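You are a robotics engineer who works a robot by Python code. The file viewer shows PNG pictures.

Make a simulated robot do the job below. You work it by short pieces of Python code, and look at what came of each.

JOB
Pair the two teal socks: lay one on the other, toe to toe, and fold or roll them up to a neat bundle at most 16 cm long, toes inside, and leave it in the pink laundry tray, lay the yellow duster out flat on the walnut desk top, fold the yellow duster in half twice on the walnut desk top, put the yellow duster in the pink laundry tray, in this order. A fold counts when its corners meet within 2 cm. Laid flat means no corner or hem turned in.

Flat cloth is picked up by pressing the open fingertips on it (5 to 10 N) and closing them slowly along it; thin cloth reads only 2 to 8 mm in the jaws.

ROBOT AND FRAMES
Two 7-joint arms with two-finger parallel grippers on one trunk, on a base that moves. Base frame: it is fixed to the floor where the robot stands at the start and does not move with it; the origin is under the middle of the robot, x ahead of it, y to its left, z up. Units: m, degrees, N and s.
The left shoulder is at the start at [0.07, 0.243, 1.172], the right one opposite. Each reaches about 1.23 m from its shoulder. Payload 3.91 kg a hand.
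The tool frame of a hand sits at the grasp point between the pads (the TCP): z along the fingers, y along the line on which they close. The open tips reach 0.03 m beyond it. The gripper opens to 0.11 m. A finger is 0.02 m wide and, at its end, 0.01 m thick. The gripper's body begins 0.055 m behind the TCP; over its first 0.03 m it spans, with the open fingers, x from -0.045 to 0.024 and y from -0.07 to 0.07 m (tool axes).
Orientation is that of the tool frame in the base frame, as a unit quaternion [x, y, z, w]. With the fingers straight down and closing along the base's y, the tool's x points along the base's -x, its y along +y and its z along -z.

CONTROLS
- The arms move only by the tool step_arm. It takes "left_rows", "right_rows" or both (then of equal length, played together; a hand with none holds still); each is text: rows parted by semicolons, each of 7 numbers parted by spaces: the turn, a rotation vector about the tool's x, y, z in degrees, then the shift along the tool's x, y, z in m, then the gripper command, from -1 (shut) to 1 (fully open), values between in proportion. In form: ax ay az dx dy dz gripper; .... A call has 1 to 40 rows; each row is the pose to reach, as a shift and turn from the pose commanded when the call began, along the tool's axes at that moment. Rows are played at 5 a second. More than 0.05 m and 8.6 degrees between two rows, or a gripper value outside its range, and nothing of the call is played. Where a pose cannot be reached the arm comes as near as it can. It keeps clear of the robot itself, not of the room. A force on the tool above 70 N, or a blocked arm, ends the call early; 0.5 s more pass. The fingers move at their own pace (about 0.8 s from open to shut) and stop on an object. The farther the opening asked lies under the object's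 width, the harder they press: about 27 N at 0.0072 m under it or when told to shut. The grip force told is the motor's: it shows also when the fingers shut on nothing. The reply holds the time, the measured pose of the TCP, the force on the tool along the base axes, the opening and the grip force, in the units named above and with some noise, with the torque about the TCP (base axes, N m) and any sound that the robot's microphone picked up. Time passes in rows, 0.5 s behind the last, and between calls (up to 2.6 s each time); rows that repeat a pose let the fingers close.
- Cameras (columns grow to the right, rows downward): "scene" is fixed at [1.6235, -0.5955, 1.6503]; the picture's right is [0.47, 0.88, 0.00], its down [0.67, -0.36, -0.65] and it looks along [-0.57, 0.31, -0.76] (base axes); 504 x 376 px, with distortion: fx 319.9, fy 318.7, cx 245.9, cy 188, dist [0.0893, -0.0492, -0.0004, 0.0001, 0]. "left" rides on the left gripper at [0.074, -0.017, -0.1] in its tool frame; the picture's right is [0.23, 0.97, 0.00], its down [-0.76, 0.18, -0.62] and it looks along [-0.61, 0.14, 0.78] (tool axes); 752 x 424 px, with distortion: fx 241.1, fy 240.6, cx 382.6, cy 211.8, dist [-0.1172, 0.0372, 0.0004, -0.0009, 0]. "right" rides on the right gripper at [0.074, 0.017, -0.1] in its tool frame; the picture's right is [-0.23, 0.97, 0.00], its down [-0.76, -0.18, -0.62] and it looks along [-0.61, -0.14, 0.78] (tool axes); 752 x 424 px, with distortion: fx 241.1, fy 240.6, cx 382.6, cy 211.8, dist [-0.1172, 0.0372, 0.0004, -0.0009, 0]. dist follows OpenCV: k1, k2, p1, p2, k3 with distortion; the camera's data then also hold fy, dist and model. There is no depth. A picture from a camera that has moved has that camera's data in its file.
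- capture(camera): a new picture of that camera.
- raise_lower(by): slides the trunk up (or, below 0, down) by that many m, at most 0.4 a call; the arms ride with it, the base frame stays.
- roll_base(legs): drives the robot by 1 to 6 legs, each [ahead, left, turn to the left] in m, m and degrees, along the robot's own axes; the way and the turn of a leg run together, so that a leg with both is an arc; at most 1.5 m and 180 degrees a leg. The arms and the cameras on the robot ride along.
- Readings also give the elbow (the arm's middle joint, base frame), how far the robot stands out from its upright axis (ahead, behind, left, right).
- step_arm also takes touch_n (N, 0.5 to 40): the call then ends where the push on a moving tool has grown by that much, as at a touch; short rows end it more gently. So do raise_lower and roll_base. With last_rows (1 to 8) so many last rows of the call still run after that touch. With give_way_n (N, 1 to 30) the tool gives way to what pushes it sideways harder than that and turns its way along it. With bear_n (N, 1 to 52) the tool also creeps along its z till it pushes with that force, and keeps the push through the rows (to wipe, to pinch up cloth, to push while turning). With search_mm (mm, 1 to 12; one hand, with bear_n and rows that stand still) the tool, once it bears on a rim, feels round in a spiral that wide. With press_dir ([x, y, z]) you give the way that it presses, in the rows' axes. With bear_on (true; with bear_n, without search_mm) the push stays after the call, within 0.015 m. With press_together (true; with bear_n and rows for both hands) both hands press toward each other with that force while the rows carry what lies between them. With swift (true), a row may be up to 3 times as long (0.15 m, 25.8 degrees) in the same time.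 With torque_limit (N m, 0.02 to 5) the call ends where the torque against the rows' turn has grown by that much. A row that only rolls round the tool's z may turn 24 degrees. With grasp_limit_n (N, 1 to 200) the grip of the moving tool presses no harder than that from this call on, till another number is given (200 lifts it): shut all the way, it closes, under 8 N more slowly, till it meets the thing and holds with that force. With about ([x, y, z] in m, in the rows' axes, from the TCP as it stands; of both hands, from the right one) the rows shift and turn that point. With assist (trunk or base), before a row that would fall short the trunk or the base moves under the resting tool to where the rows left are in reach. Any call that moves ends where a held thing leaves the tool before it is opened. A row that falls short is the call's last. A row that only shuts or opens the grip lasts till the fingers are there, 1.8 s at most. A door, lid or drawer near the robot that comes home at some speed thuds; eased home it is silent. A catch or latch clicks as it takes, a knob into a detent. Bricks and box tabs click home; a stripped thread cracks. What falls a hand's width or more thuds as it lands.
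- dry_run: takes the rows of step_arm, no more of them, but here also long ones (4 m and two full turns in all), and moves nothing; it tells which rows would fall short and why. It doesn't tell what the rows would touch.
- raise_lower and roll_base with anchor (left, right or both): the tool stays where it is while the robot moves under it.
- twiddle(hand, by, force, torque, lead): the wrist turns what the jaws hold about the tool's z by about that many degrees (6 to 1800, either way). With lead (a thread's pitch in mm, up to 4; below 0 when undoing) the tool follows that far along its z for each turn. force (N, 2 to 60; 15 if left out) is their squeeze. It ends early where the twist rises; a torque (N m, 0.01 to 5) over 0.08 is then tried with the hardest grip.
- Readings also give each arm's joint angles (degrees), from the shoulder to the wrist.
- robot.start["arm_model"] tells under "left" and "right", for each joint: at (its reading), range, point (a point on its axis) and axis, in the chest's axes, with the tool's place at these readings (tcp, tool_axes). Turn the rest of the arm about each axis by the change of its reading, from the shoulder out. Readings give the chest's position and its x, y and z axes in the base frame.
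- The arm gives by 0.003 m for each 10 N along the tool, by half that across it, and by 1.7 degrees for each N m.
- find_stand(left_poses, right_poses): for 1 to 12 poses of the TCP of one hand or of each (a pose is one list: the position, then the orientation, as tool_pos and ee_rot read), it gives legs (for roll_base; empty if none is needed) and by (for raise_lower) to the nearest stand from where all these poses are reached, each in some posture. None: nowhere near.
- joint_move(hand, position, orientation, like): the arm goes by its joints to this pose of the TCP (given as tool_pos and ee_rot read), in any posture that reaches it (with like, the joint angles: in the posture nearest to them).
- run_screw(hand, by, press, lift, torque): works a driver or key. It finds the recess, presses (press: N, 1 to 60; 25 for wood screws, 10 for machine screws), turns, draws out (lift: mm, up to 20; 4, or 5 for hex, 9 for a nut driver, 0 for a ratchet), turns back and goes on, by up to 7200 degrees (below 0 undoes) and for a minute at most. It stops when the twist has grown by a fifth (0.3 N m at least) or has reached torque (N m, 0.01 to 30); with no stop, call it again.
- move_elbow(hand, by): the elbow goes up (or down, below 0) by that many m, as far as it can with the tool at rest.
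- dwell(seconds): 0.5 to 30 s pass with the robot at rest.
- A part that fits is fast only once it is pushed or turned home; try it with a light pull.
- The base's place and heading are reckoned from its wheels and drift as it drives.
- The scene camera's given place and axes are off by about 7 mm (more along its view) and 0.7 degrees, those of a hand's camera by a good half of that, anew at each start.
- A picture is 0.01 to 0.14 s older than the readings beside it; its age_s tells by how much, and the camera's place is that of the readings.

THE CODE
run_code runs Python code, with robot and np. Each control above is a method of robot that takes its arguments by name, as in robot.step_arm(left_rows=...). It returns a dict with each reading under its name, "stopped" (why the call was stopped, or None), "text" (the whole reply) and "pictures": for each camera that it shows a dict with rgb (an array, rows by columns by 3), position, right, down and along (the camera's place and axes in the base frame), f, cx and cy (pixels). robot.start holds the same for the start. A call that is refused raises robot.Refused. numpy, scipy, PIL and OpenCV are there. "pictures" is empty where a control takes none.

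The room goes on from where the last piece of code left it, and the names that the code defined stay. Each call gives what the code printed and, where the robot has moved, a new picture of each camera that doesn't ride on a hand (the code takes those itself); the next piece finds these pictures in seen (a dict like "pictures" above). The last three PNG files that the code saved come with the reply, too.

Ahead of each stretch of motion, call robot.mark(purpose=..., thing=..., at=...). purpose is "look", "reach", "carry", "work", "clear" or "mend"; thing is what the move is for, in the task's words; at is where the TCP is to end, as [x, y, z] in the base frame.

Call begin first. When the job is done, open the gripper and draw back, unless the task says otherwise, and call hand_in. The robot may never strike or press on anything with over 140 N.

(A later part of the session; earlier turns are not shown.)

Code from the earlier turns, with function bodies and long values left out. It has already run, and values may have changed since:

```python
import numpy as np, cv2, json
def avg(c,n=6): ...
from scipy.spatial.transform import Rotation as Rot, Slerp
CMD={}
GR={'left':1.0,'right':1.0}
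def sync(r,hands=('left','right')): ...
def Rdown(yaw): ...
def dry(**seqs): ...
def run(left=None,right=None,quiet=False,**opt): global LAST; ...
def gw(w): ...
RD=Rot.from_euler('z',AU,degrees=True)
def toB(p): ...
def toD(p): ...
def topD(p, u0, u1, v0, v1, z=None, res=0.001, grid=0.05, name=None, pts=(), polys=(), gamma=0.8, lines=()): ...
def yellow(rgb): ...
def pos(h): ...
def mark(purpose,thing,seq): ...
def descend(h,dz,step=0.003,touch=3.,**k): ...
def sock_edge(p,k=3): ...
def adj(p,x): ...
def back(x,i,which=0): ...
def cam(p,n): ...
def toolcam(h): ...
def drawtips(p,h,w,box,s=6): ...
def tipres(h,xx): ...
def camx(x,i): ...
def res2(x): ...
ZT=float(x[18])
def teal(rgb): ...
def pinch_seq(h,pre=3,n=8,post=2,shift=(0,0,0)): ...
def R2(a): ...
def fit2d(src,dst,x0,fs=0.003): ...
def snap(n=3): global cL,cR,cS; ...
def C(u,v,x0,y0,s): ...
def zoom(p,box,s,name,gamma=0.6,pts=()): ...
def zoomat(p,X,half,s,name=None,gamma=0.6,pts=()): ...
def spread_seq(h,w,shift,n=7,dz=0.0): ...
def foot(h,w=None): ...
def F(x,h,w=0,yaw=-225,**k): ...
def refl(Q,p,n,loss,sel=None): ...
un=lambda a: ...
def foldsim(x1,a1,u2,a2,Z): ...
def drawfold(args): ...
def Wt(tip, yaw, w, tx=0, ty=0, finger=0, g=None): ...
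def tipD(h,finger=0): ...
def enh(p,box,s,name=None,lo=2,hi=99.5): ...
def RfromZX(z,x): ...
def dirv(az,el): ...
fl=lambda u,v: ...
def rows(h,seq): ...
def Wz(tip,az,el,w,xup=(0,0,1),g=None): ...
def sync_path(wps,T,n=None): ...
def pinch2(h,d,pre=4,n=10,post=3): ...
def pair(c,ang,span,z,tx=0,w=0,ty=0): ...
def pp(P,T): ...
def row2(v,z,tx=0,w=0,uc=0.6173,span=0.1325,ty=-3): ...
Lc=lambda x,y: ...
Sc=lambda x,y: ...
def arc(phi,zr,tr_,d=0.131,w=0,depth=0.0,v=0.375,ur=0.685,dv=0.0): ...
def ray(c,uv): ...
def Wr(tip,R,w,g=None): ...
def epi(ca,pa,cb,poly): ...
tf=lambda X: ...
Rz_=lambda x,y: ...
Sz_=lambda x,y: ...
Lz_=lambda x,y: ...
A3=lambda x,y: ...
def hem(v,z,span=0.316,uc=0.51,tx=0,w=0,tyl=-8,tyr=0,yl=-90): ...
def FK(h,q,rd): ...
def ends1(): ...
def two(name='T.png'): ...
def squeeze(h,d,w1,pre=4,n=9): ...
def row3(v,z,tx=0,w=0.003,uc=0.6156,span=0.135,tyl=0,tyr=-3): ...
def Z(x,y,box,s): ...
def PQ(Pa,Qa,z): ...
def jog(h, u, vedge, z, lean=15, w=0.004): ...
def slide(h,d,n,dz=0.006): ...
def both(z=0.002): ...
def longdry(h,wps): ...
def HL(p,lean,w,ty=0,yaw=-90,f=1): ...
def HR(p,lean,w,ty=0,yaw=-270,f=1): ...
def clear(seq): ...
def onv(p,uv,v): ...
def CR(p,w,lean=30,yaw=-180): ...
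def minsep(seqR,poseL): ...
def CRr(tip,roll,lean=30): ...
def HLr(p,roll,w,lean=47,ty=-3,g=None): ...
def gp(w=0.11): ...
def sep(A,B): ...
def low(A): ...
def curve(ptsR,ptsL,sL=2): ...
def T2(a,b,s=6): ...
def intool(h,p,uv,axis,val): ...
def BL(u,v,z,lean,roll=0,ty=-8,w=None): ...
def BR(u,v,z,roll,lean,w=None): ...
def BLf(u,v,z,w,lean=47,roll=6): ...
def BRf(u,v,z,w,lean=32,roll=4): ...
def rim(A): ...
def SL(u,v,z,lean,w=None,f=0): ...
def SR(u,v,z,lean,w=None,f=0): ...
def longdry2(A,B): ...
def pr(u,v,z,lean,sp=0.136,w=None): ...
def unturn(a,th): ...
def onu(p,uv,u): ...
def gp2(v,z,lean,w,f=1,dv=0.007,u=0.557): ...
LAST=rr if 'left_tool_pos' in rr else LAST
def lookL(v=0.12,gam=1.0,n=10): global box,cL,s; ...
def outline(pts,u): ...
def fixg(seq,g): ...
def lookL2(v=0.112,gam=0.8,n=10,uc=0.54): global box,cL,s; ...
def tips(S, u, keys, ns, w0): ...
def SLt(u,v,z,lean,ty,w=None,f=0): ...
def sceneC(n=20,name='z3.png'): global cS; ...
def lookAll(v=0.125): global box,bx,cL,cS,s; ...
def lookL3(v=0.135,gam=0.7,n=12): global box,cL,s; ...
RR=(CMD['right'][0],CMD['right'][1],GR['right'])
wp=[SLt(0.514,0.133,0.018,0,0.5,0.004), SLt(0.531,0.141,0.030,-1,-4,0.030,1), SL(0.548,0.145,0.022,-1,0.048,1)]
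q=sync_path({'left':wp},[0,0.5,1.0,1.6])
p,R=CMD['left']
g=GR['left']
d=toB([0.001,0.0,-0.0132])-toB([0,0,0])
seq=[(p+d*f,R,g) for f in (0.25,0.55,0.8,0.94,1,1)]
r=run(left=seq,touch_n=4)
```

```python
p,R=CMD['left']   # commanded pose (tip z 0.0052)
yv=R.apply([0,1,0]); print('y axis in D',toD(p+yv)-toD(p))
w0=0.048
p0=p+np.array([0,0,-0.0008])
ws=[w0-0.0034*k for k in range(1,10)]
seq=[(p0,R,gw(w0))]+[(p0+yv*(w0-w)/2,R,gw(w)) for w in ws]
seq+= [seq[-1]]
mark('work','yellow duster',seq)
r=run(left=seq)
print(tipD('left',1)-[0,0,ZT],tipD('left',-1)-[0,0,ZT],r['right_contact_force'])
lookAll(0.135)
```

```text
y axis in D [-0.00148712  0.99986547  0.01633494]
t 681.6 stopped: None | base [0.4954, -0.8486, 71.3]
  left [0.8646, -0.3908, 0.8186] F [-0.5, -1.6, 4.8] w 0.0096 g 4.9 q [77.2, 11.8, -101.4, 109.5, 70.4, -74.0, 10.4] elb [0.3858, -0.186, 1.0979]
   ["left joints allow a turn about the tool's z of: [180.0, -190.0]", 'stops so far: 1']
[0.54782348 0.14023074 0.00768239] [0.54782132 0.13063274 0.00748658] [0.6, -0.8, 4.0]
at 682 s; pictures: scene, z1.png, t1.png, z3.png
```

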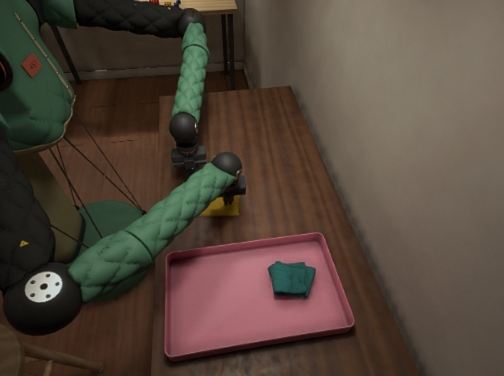

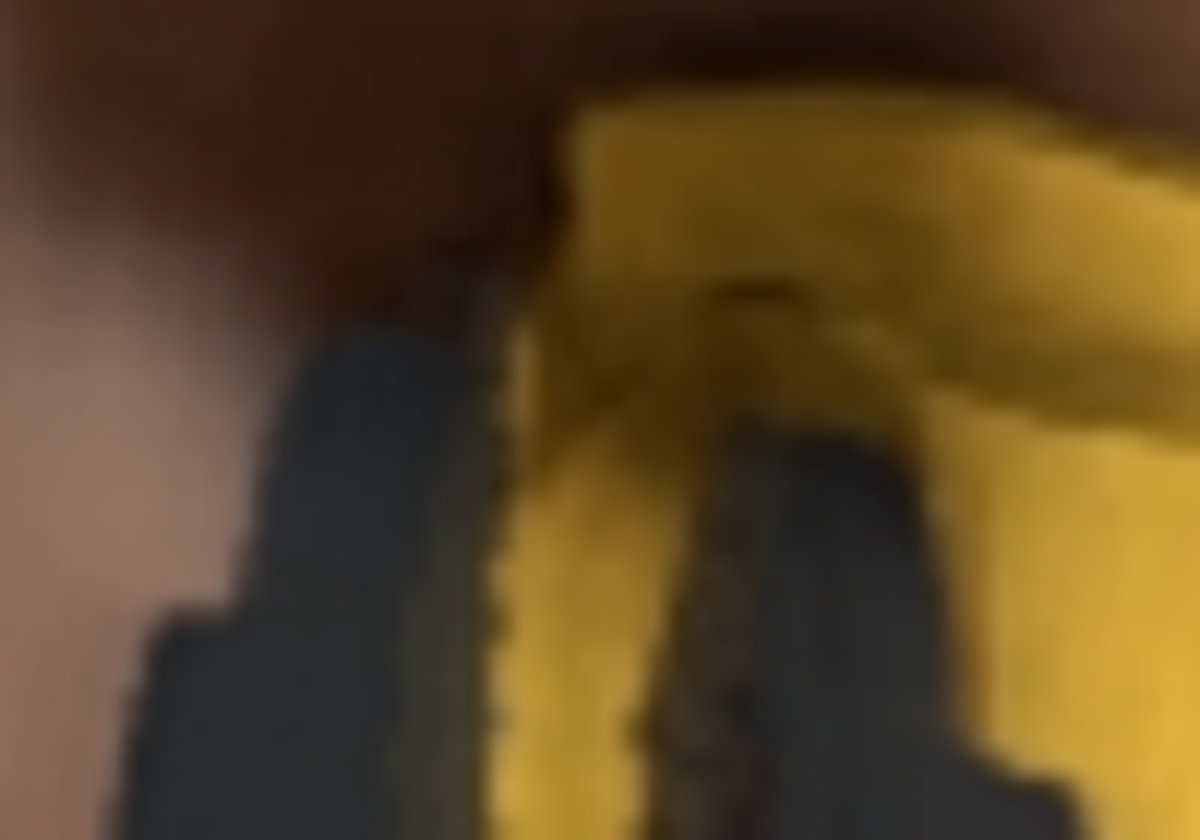

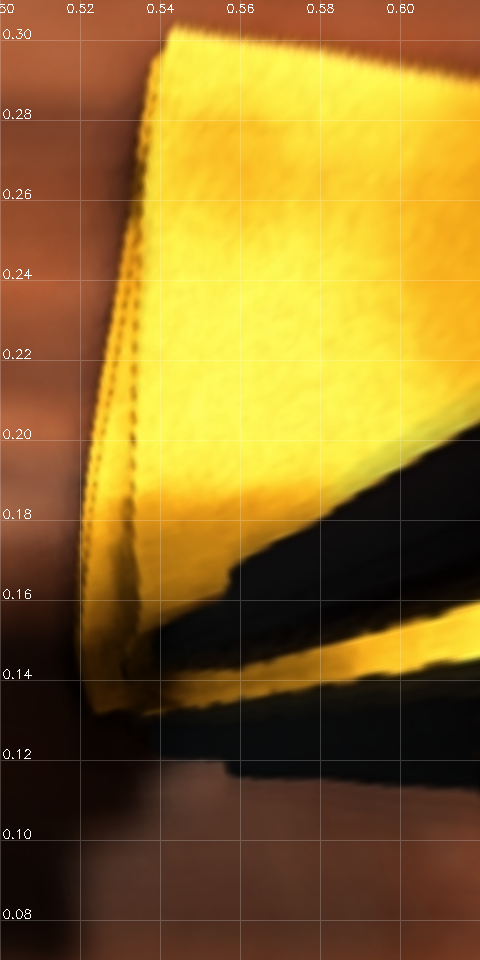

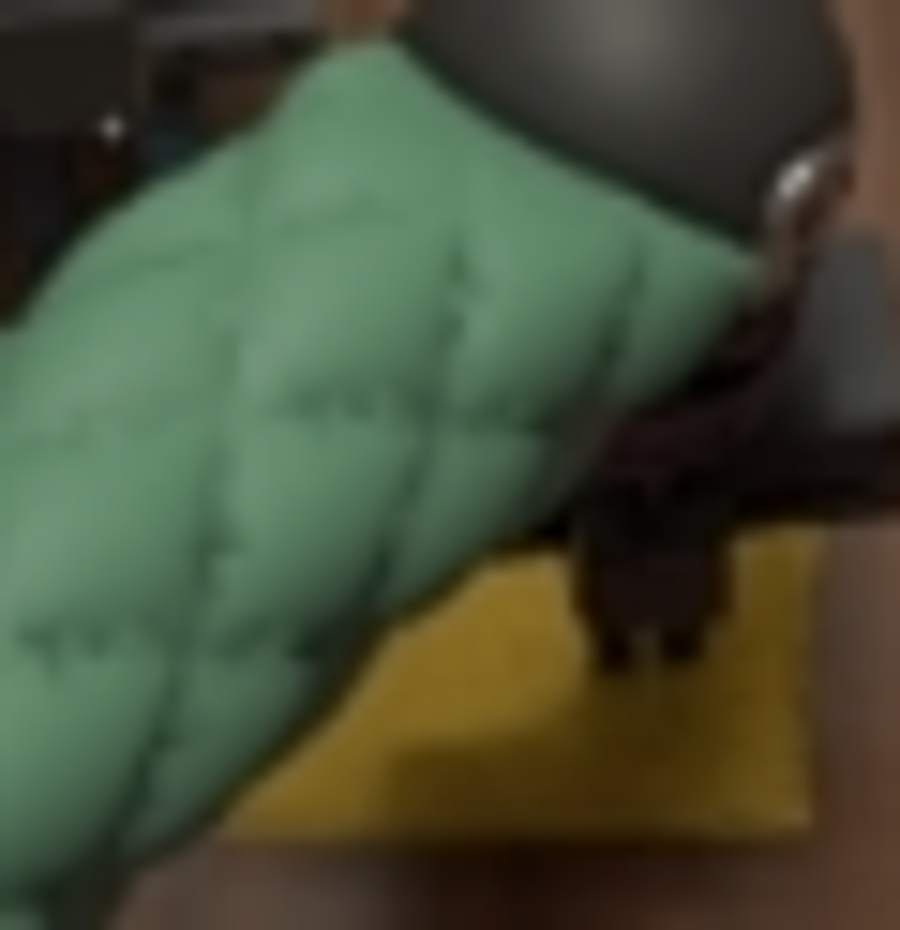

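```python
cL=cam(avg('left',40),'left')
raw=topD(cL,0.52,0.58,0.25,0.31,z=ZT+0.004,res=0.00007,grid=0.01,name='t1.png',gamma=1.6)
zoom(cL,(200,60,620,424),3,'z1.png',gamma=0.9)
cR=cam(avg('right',20),'right')
topD(cR,0.48,0.76,0.06,0.34,z=ZT+0.004,res=0.0003,grid=0.02,name='t3.png',gamma=1.0);
```

```text
at 682 s; pictures: t1.png, z1.png, t3.png
```

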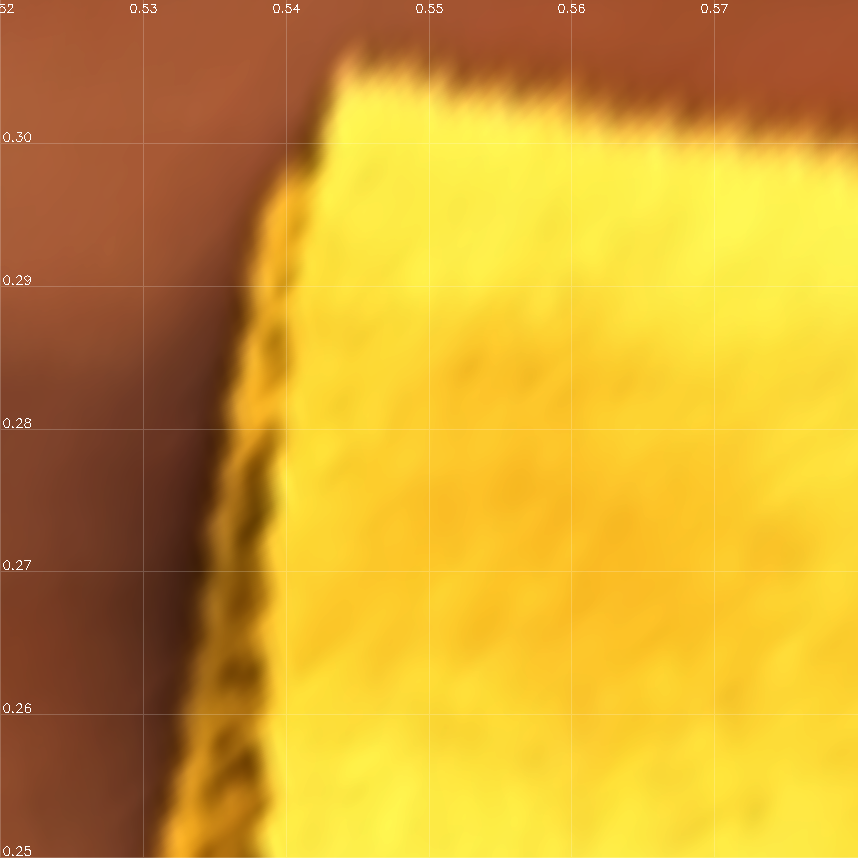

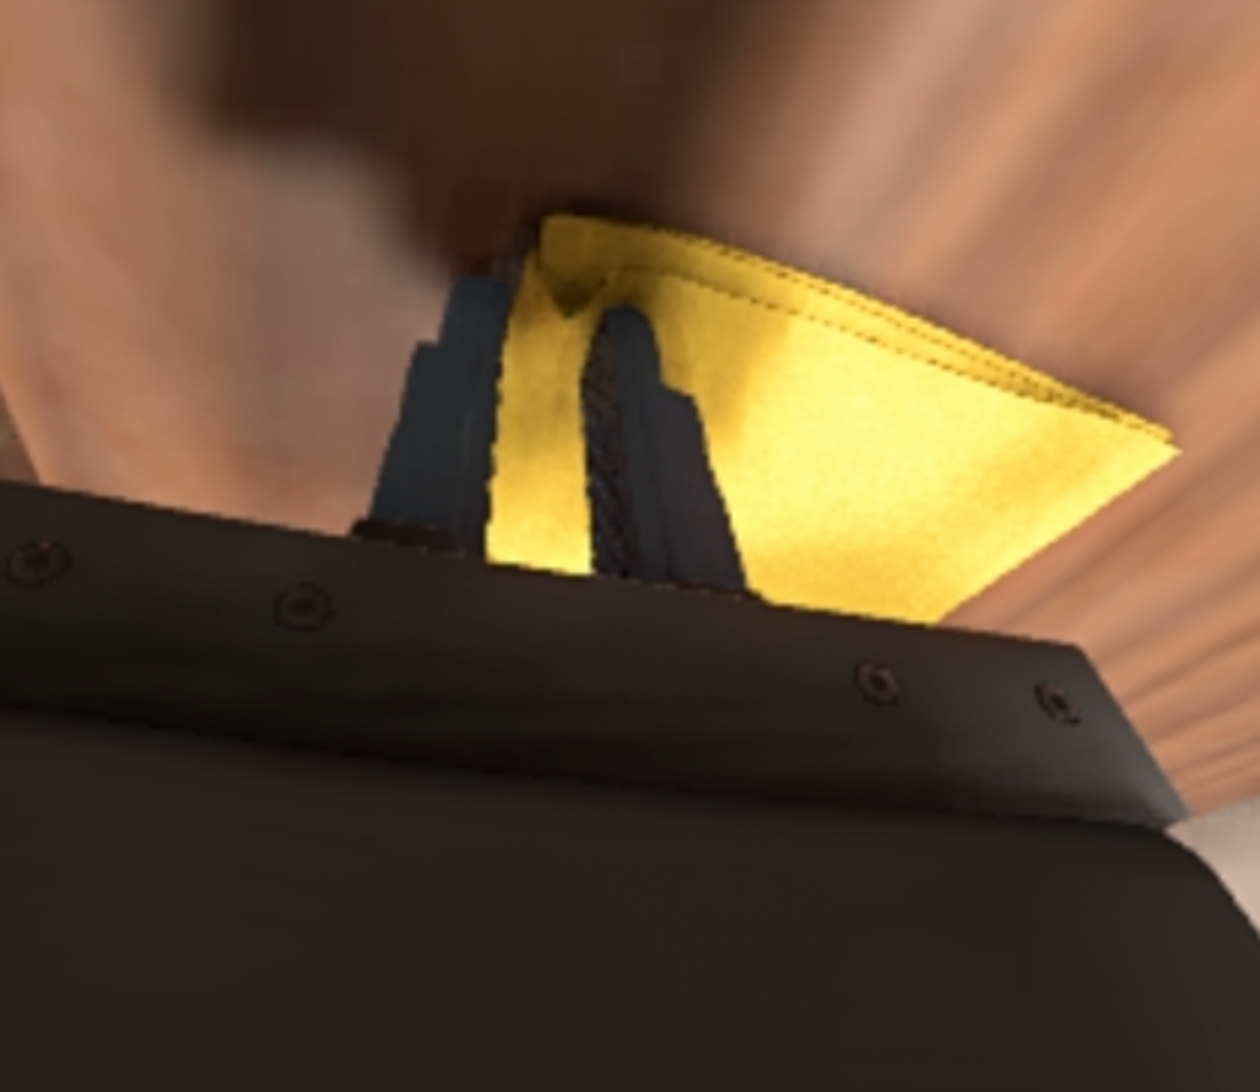

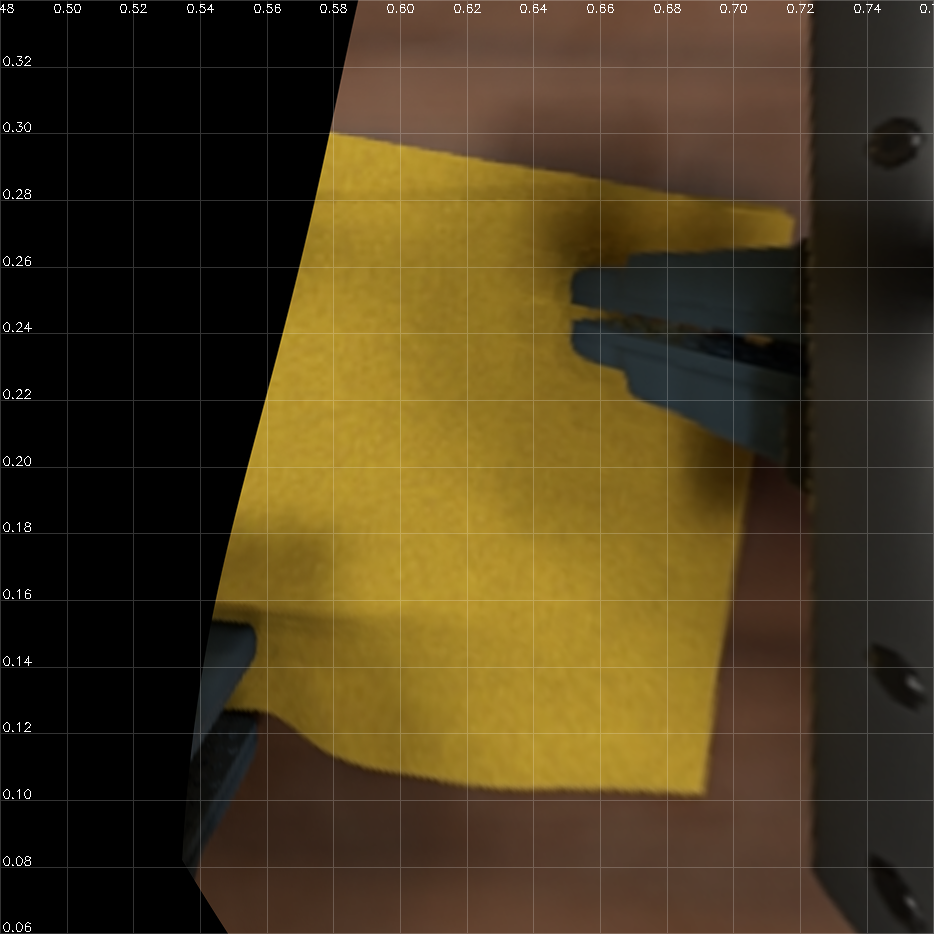

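```python
print(LAST['text'])
cS=cam(avg('scene',20),'scene'); zoom(cS,(0,0,504,376),3,'z3.png',gamma=0.6);
topD(cS,-0.3,1.5,-1.0,0.8,z=0.0,res=0.002,grid=0.1,name='t1.png',gamma=0.6);
topD(cS,0.2,1.3,-0.3,0.7,z=ZT,res=0.001,grid=0.05,name='t2.png',gamma=0.6);
```

```text
t: 681.6
left_tool_pos: [0.8646, -0.3908, 0.8186]
left_ee_rot: [0.167, 0.984, -0.001, 0.067]
left_contact_force: [-0.5, -1.6, 4.8]
left_torque: [0.02, 0.03, 0.02]
left_width: 0.0096
left_grasp_force: 4.9
left_joint angles: [77.2, 11.8, -101.4, 109.5, 70.4, -74.0, 10.4]
left_elbow: [0.3858, -0.186, 1.0979]
right_tool_pos: [1.0143, -0.3256, 0.8156]
right_ee_rot: [0.163, 0.981, 0.016, -0.101]
right_contact_force: [0.6, -0.8, 4.0]
right_still pressing with: 5
right_torque: [0.02, 0.0, 0.0]
right_width: 0.0029
right_grasp_force: 0.0
right_joint angles: [61.0, 63.7, -79.3, 113.7, -100.5, 72.0, -41.6]
right_elbow: [1.2705, -0.7807, 1.0957]
left joints allow a turn about the tool's z of: [180.0, -190.0]
trunk travel left (down, up): [-0.67, 0.27]
robot x, y, heading: [0.4954, -0.8486, 71.3]
stands out: [0.726, 0.27, 0.39, 0.803]
chest position: [0.505, -0.8387, 1.2227]
chest axes: [[0.3222, 0.9466, -0.0084], [-0.9467, 0.3222, 0.0035], [0.006, 0.0068, 1.0]]
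stops so far: 1
at 682 s; pictures: z3.png, t1.png, t2.png
```

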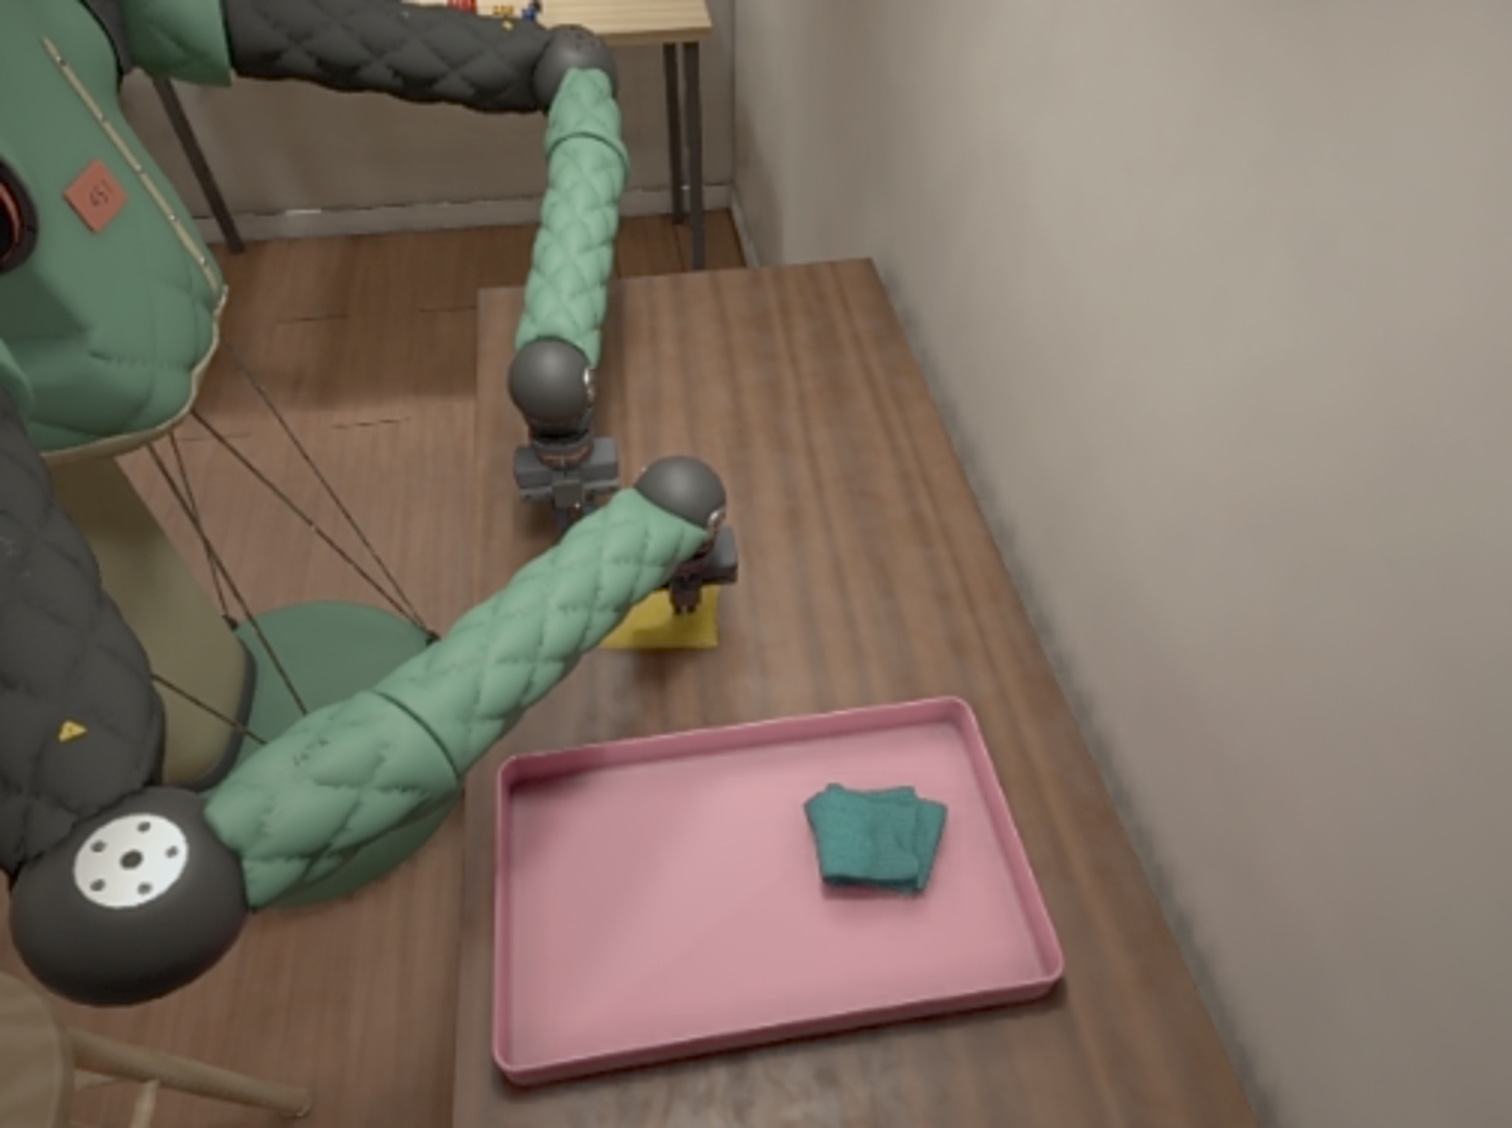

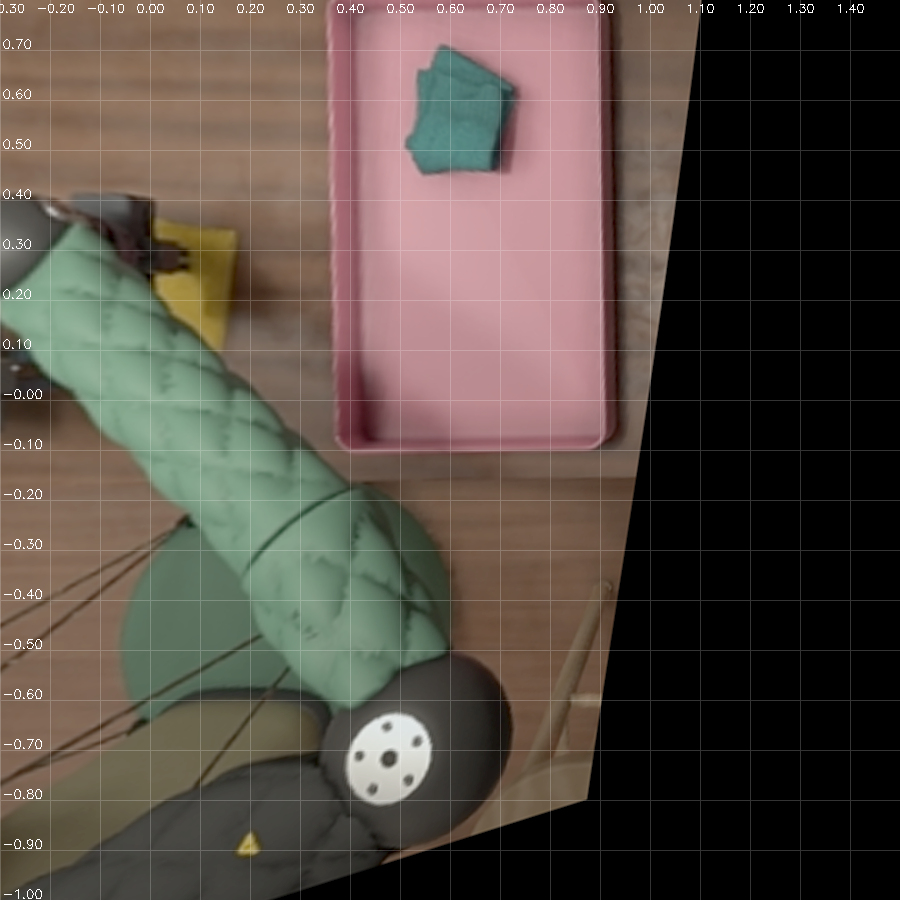

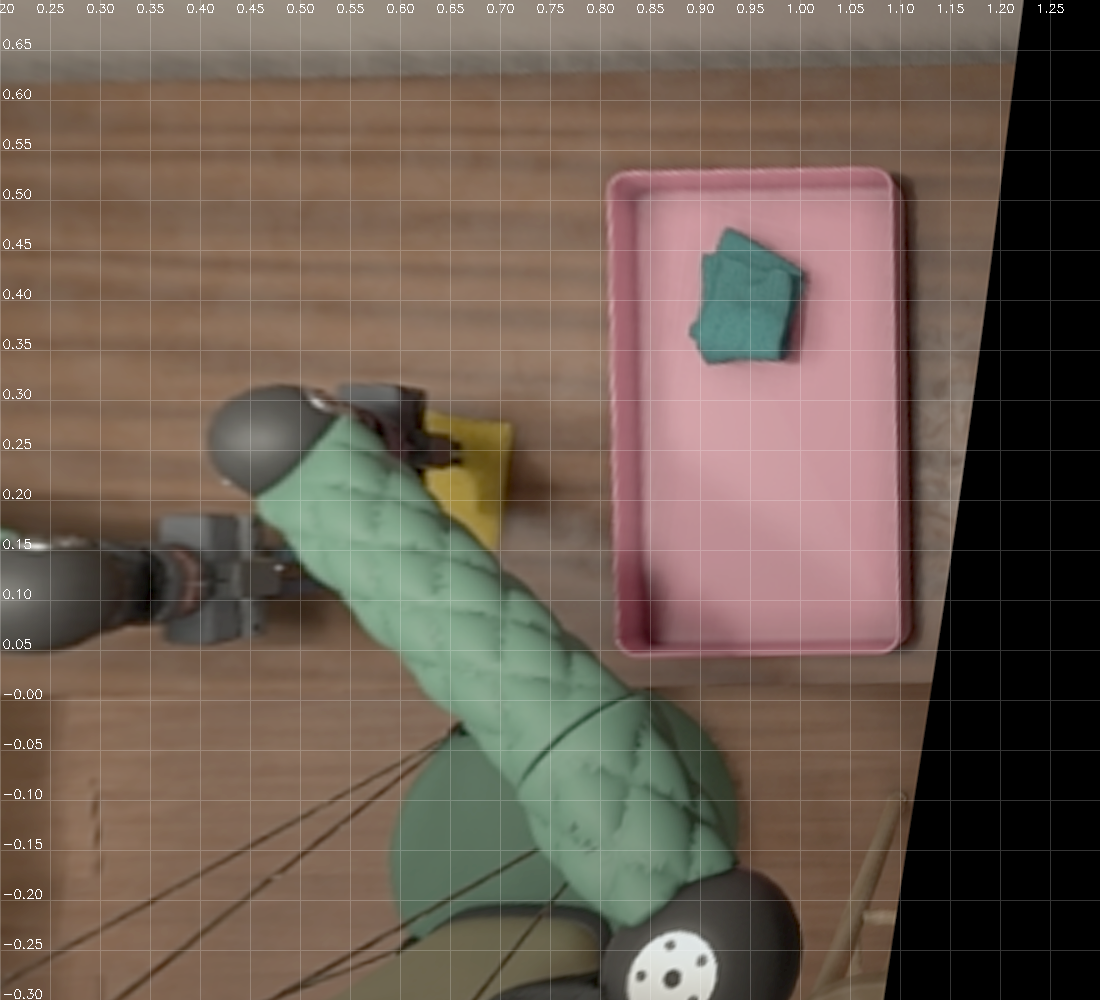

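```python
def P7(a): return [float(x) for x in a[0]]+[float(x) for x in a[1].as_quat()]
for lean in (-45,-60,-75,-90):
    A0,B0=pr(0.56,0.04,0.10,-20,0.125,0.04)
    A1,B1=pr(0.56,-0.04,0.01,lean,0.125,0.04)
    A2,B2=pr(0.56,0.0,0.003,lean,0.125,0.04)
    print(lean, sep([A2],[B2]))
    longdry2([A0,A1,A2],[B0,B1,B2])
    r=robot.find_stand(left_poses=[P7(A1),P7(A2)],right_poses=[P7(B1),P7(B2)]); print(r['text'][:400] if isinstance(r,dict) else r)
```

```text
-45 [0.015]
right hand would fall short: row 1, 2, 3 (row 1: joint 4 at its end (1 is at the shoulder); short by 0.025 m and 2.0 degrees; the last pose is in reach with the trunk moved by 0.05 m; with assist the robot looks for a place from which the rows are in reach)
legs: []
by: 0.1
-60 [0.009]
right hand would fall short: row 1, 2, 3 (row 1: joint 4 at its end (1 is at the shoulder); short by 0.025 m and 2.0 degrees; the last pose is in reach with the trunk moved by 0.05 m; with assist the robot looks for a place from which the rows are in reach)
legs: []
by: 0.1
-75 [0.006]
left hand would fall short: row 2, 3 (row 2: joint 2, 6 at its end (1 is at the shoulder); short by 0.03 m and 11.0 degrees; another posture of the arm reaches the last pose; with assist the robot looks for a place from which the rows are in reach)
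right hand would fall short: row 1, 2, 3 (row 1: joint 4 at its end (1 is at the shoulder); short by 0.025 m and 2.0 degrees; another posture of the arm reaches the last pose; with assist the robot looks for a place from which the rows are in reach)
legs: []
by: 0.0
-90 [0.005]
left hand would fall short: row 2, 3 (row 2: joint 2, 6 at its end (1 is at the shoulder); short by 0.053 m and 24.0 degrees; another posture of the arm reaches the last pose; with assist the robot looks for a place from which the rows are in reach)
right hand would fall short: row 1, 2, 3 (row 1: joint 4 at its end (1 is at the shoulder); short by 0.025 m and 2.0 degrees; another posture of the arm reaches the last pose; with assist the robot looks for a place from which the rows are in reach)
legs: []
by: 0.0
at 682 s; pictures: scene
```

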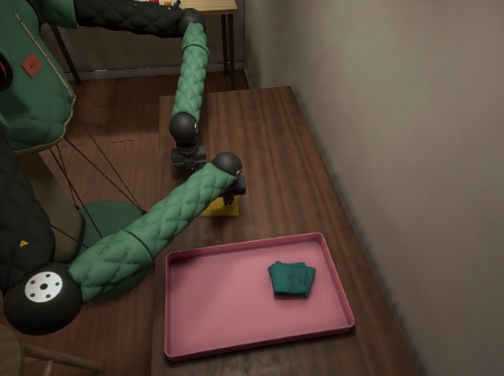

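```python
sync(LAST,('left',))
p,R=CMD['left']; yv=R.apply([0,1,0]); up=np.array([0,0,1.])
g0=GR['left']
seq=[(p+yv*0.003+up*0.0000,R,g0),(p+yv*0.0062+up*0.0000,R,gw(0.021)),(p+yv*0.008+up*0.001,R,gw(0.0245)),(p+yv*0.008+up*0.003,R,gw(0.0245))]
mark('mend','yellow duster',seq)
r=run(left=seq)
print(tipD('left',1)-[0,0,ZT],tipD('left',-1)-[0,0,ZT],r['right_contact_force'])
lookAll(0.135)
cR=cam(avg('right',20),'right')
topD(cR,0.48,0.76,0.06,0.34,z=ZT+0.004,res=0.0003,grid=0.02,name='z3.png',gamma=1.0);
```

```text
t 683.2 stopped: None | base [0.4954, -0.8486, 71.3]
  left [0.8689, -0.3826, 0.8187] F [1.2, -0.2, -0.2] w 0.0249 g 0.1 q [77.3, 11.8, -101.1, 108.6, 71.0, -74.1, 9.3] elb [0.3881, -0.1821, 1.0978]
   ["left joints allow a turn about the tool's z of: [180.0, -190.0]", 'stops so far: 1']
[0.54900649 0.15695251 0.00787683] [0.54904379 0.13205627 0.00744573] [-1.0, -0.7, 4.2]
at 683 s; pictures: scene, z1.png, t1.png, z3.png
```

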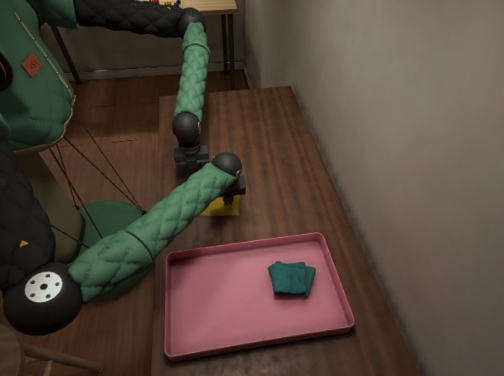

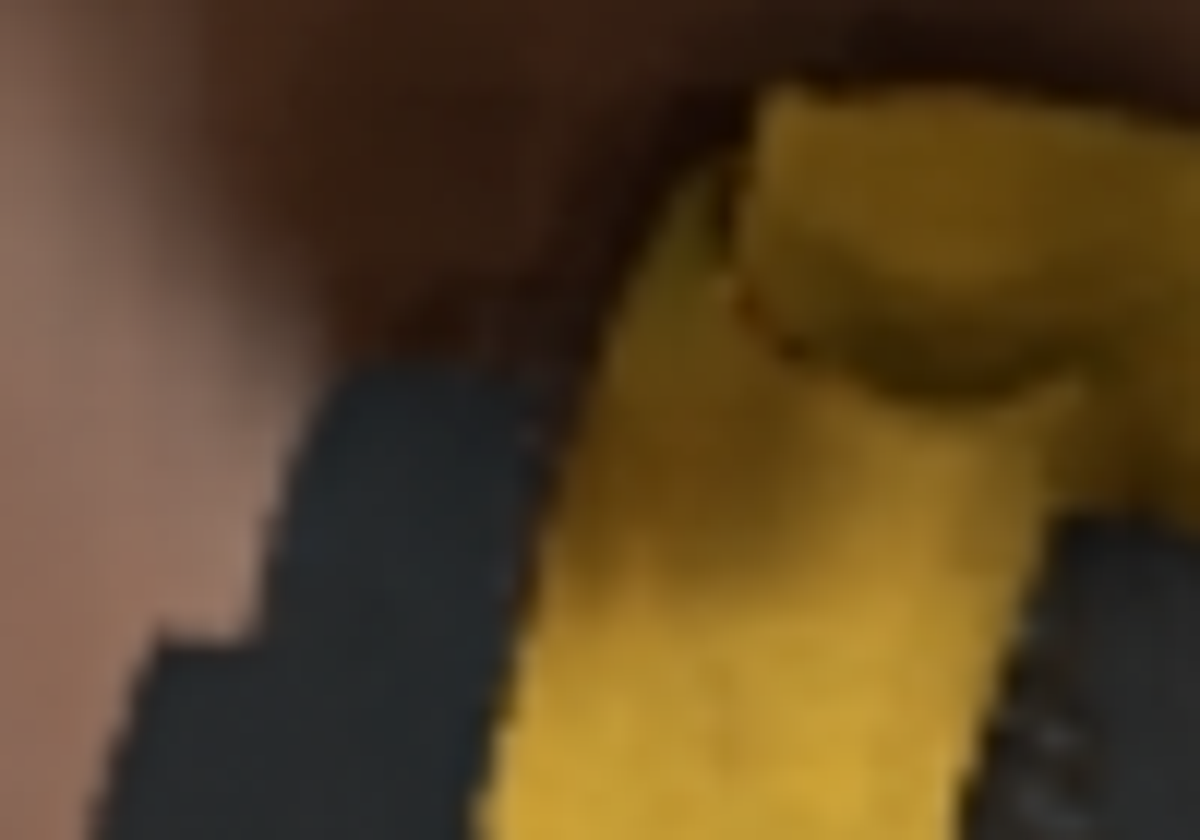

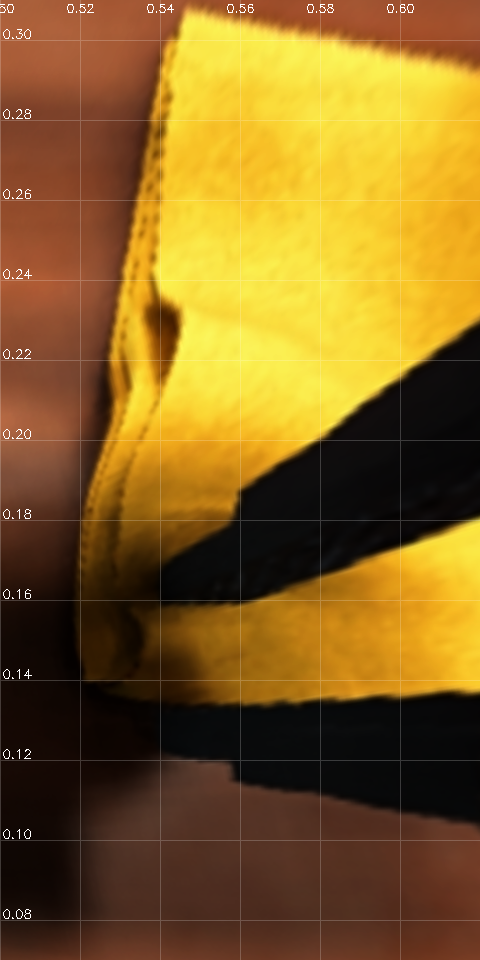

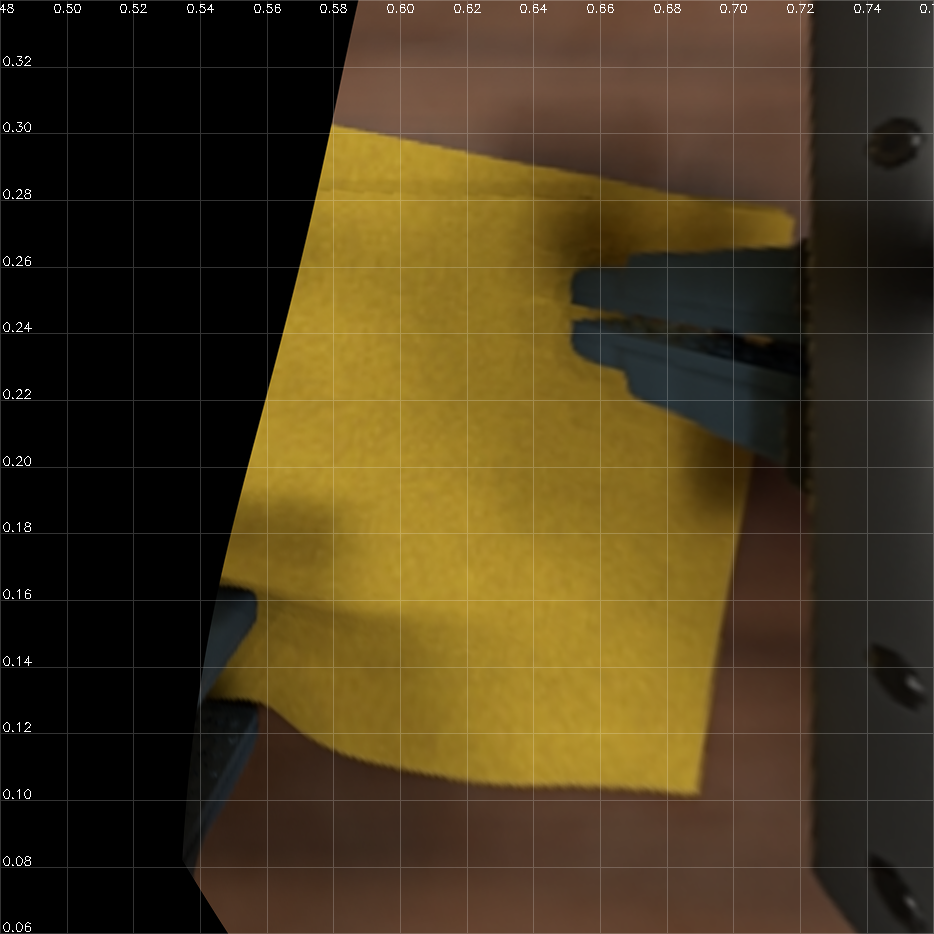

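```python
sync(LAST,('left',))
wp=[SL(0.549,0.153,0.014,-1,0.0245,1), SL(0.547,0.156,0.034,-1,0.0245,1)]
q=sync_path({'left':wp},[0,0.4,0.9])
q['left']=fixg(q['left'],GR['left'])
mark('clear','yellow duster',q['left'])
r=run(**q)
print(tipD('left',1)-[0,0,ZT],tipD('left',-1)-[0,0,ZT],r['right_contact_force'])
```

```text
t 685.0 stopped: None | base [0.4954, -0.8486, 71.3]
  left [0.8636, -0.3796, 0.8441] F [-0.3, -0.1, 0.1] w 0.0249 g 0.1 q [78.3, 12.9, -99.5, 110.2, 72.4, -74.6, 9.3] elb [0.3788, -0.1791, 1.1058]
   ["left joints allow a turn about the tool's z of: [180.0, -190.0]", 'stops so far: 1']
[0.5435222  0.15794799 0.03330348] [0.54354906 0.13305047 0.03295271] [-0.4, -0.9, 4.7]
at 685 s; pictures: scene
```

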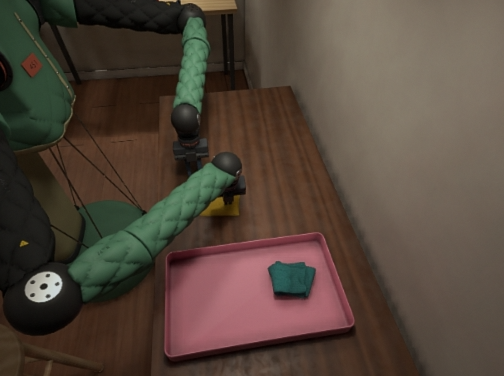

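```python
lookAll(0.135)
cR=cam(avg('right',20),'right')
topD(cR,0.48,0.76,0.06,0.34,z=ZT+0.004,res=0.0003,grid=0.02,name='z3.png',gamma=1.0);
```

```text
at 685 s; pictures: z1.png, t1.png, z3.png
```

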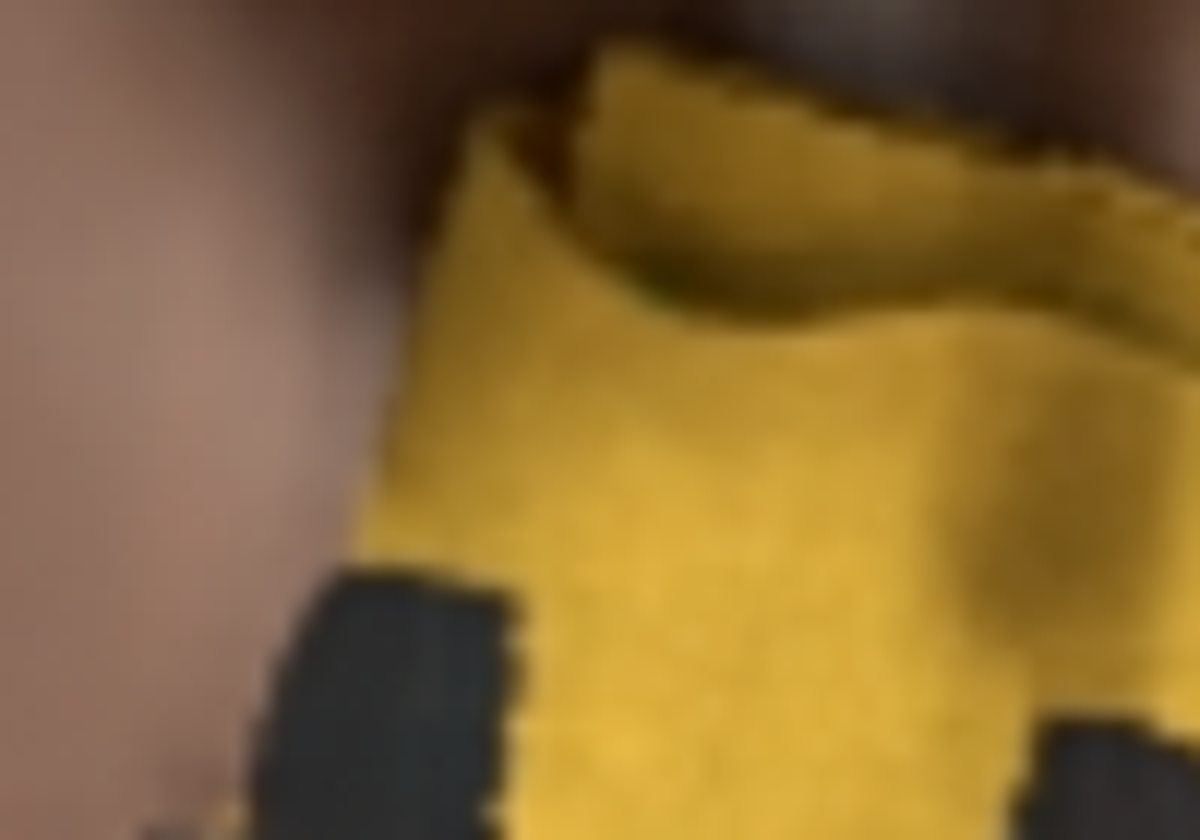

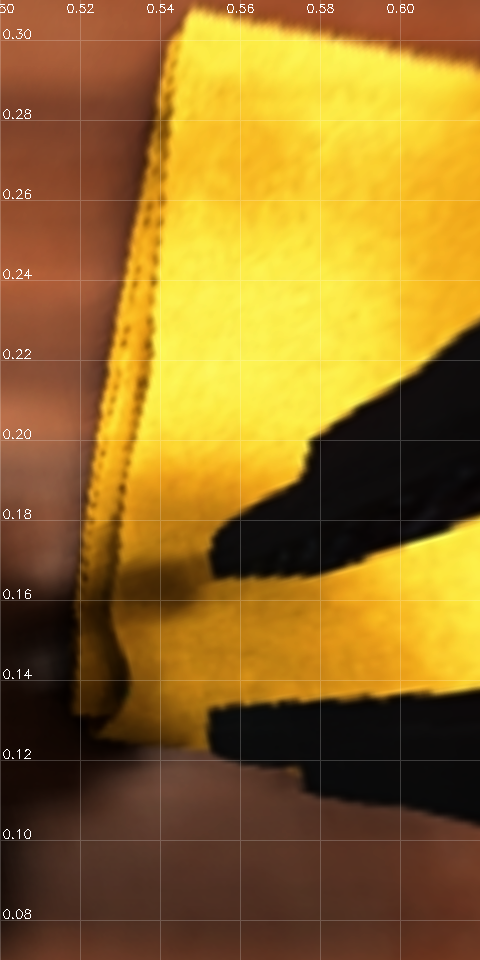

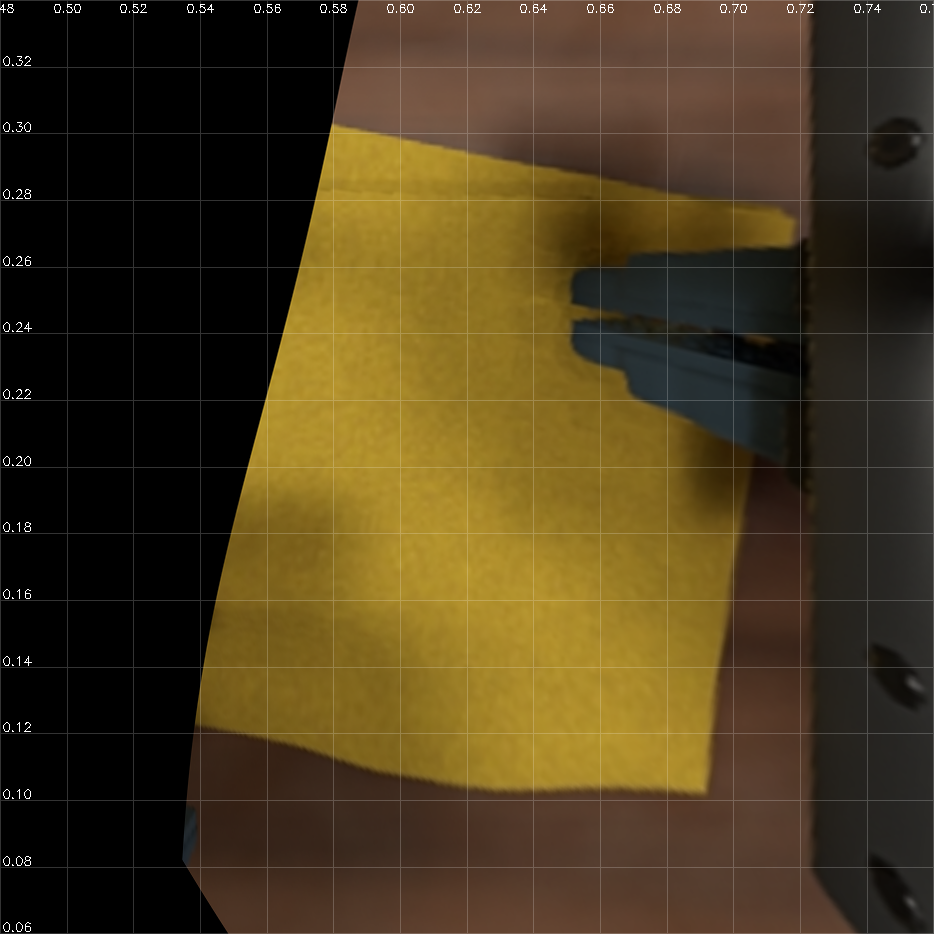

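```python
cL=cam(avg('left',40),'left')
raw=topD(cL,0.52,0.58,0.26,0.32,z=ZT+0.004,res=0.00007,grid=0.01,name='t1.png',gamma=1.6)
def SX(u,v,z,lean,ty,w=None,f=0):
    R=RD*Rdown(0)*Rot.from_euler('x',lean,degrees=True)*Rot.from_euler('y',ty,degrees=True)
    p=toB([u,v,ZT+z])-R.apply([0,f*(w or 0)/2,0.03]); return (p,R,-1.0 if w is None else gw(w))
print('drag end'); longdry2([SL(0.55,0.10,0.005,-1,0.0245),SL(0.55,0.04,0.005,-1,0.0245)],[SR(0.658,0.17,0.005,0,0.004),SR(0.658,0.105,0.005,0,0.004)])
for ll,lr,ur,tyr in [(0,15,0.60,12),(-10,15,0.59,12),(-10,20,0.585,15),(-15,10,0.60,15),(-15,0,0.61,15),(-10,0,0.62,20)]:
    A=SX(0.512,0.032,0.003,ll,0.5,0.004); B=SX(ur,0.115,0.005,lr,tyr,0.004)
    print(ll,lr,ur,tyr,sep([A],[B])); longdry2([A],[B])
# desk edge from hand cameras
topD(cL,0.40,0.70,-0.06,0.14,z=ZT,res=0.0003,grid=0.02,name='t2.png',gamma=0.8);
topD(cR,0.50,0.80,-0.06,0.14,z=ZT,res=0.0003,grid=0.02,name='t3.png',gamma=0.6);
```

```text
drag end
every row is in reach
0 15 0.6 12 [0.016]
every row is in reach
-10 15 0.59 12 [0.027]
every row is in reach
-10 20 0.585 15 [0.029]
every row is in reach
-15 10 0.6 15 [0.037]
every row is in reach
-15 0 0.61 15 [0.015]
every row is in reach
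-10 0 0.62 20 [0.017]
every row is in reach
at 685 s; pictures: scene, t1.png, t2.png, t3.png
```

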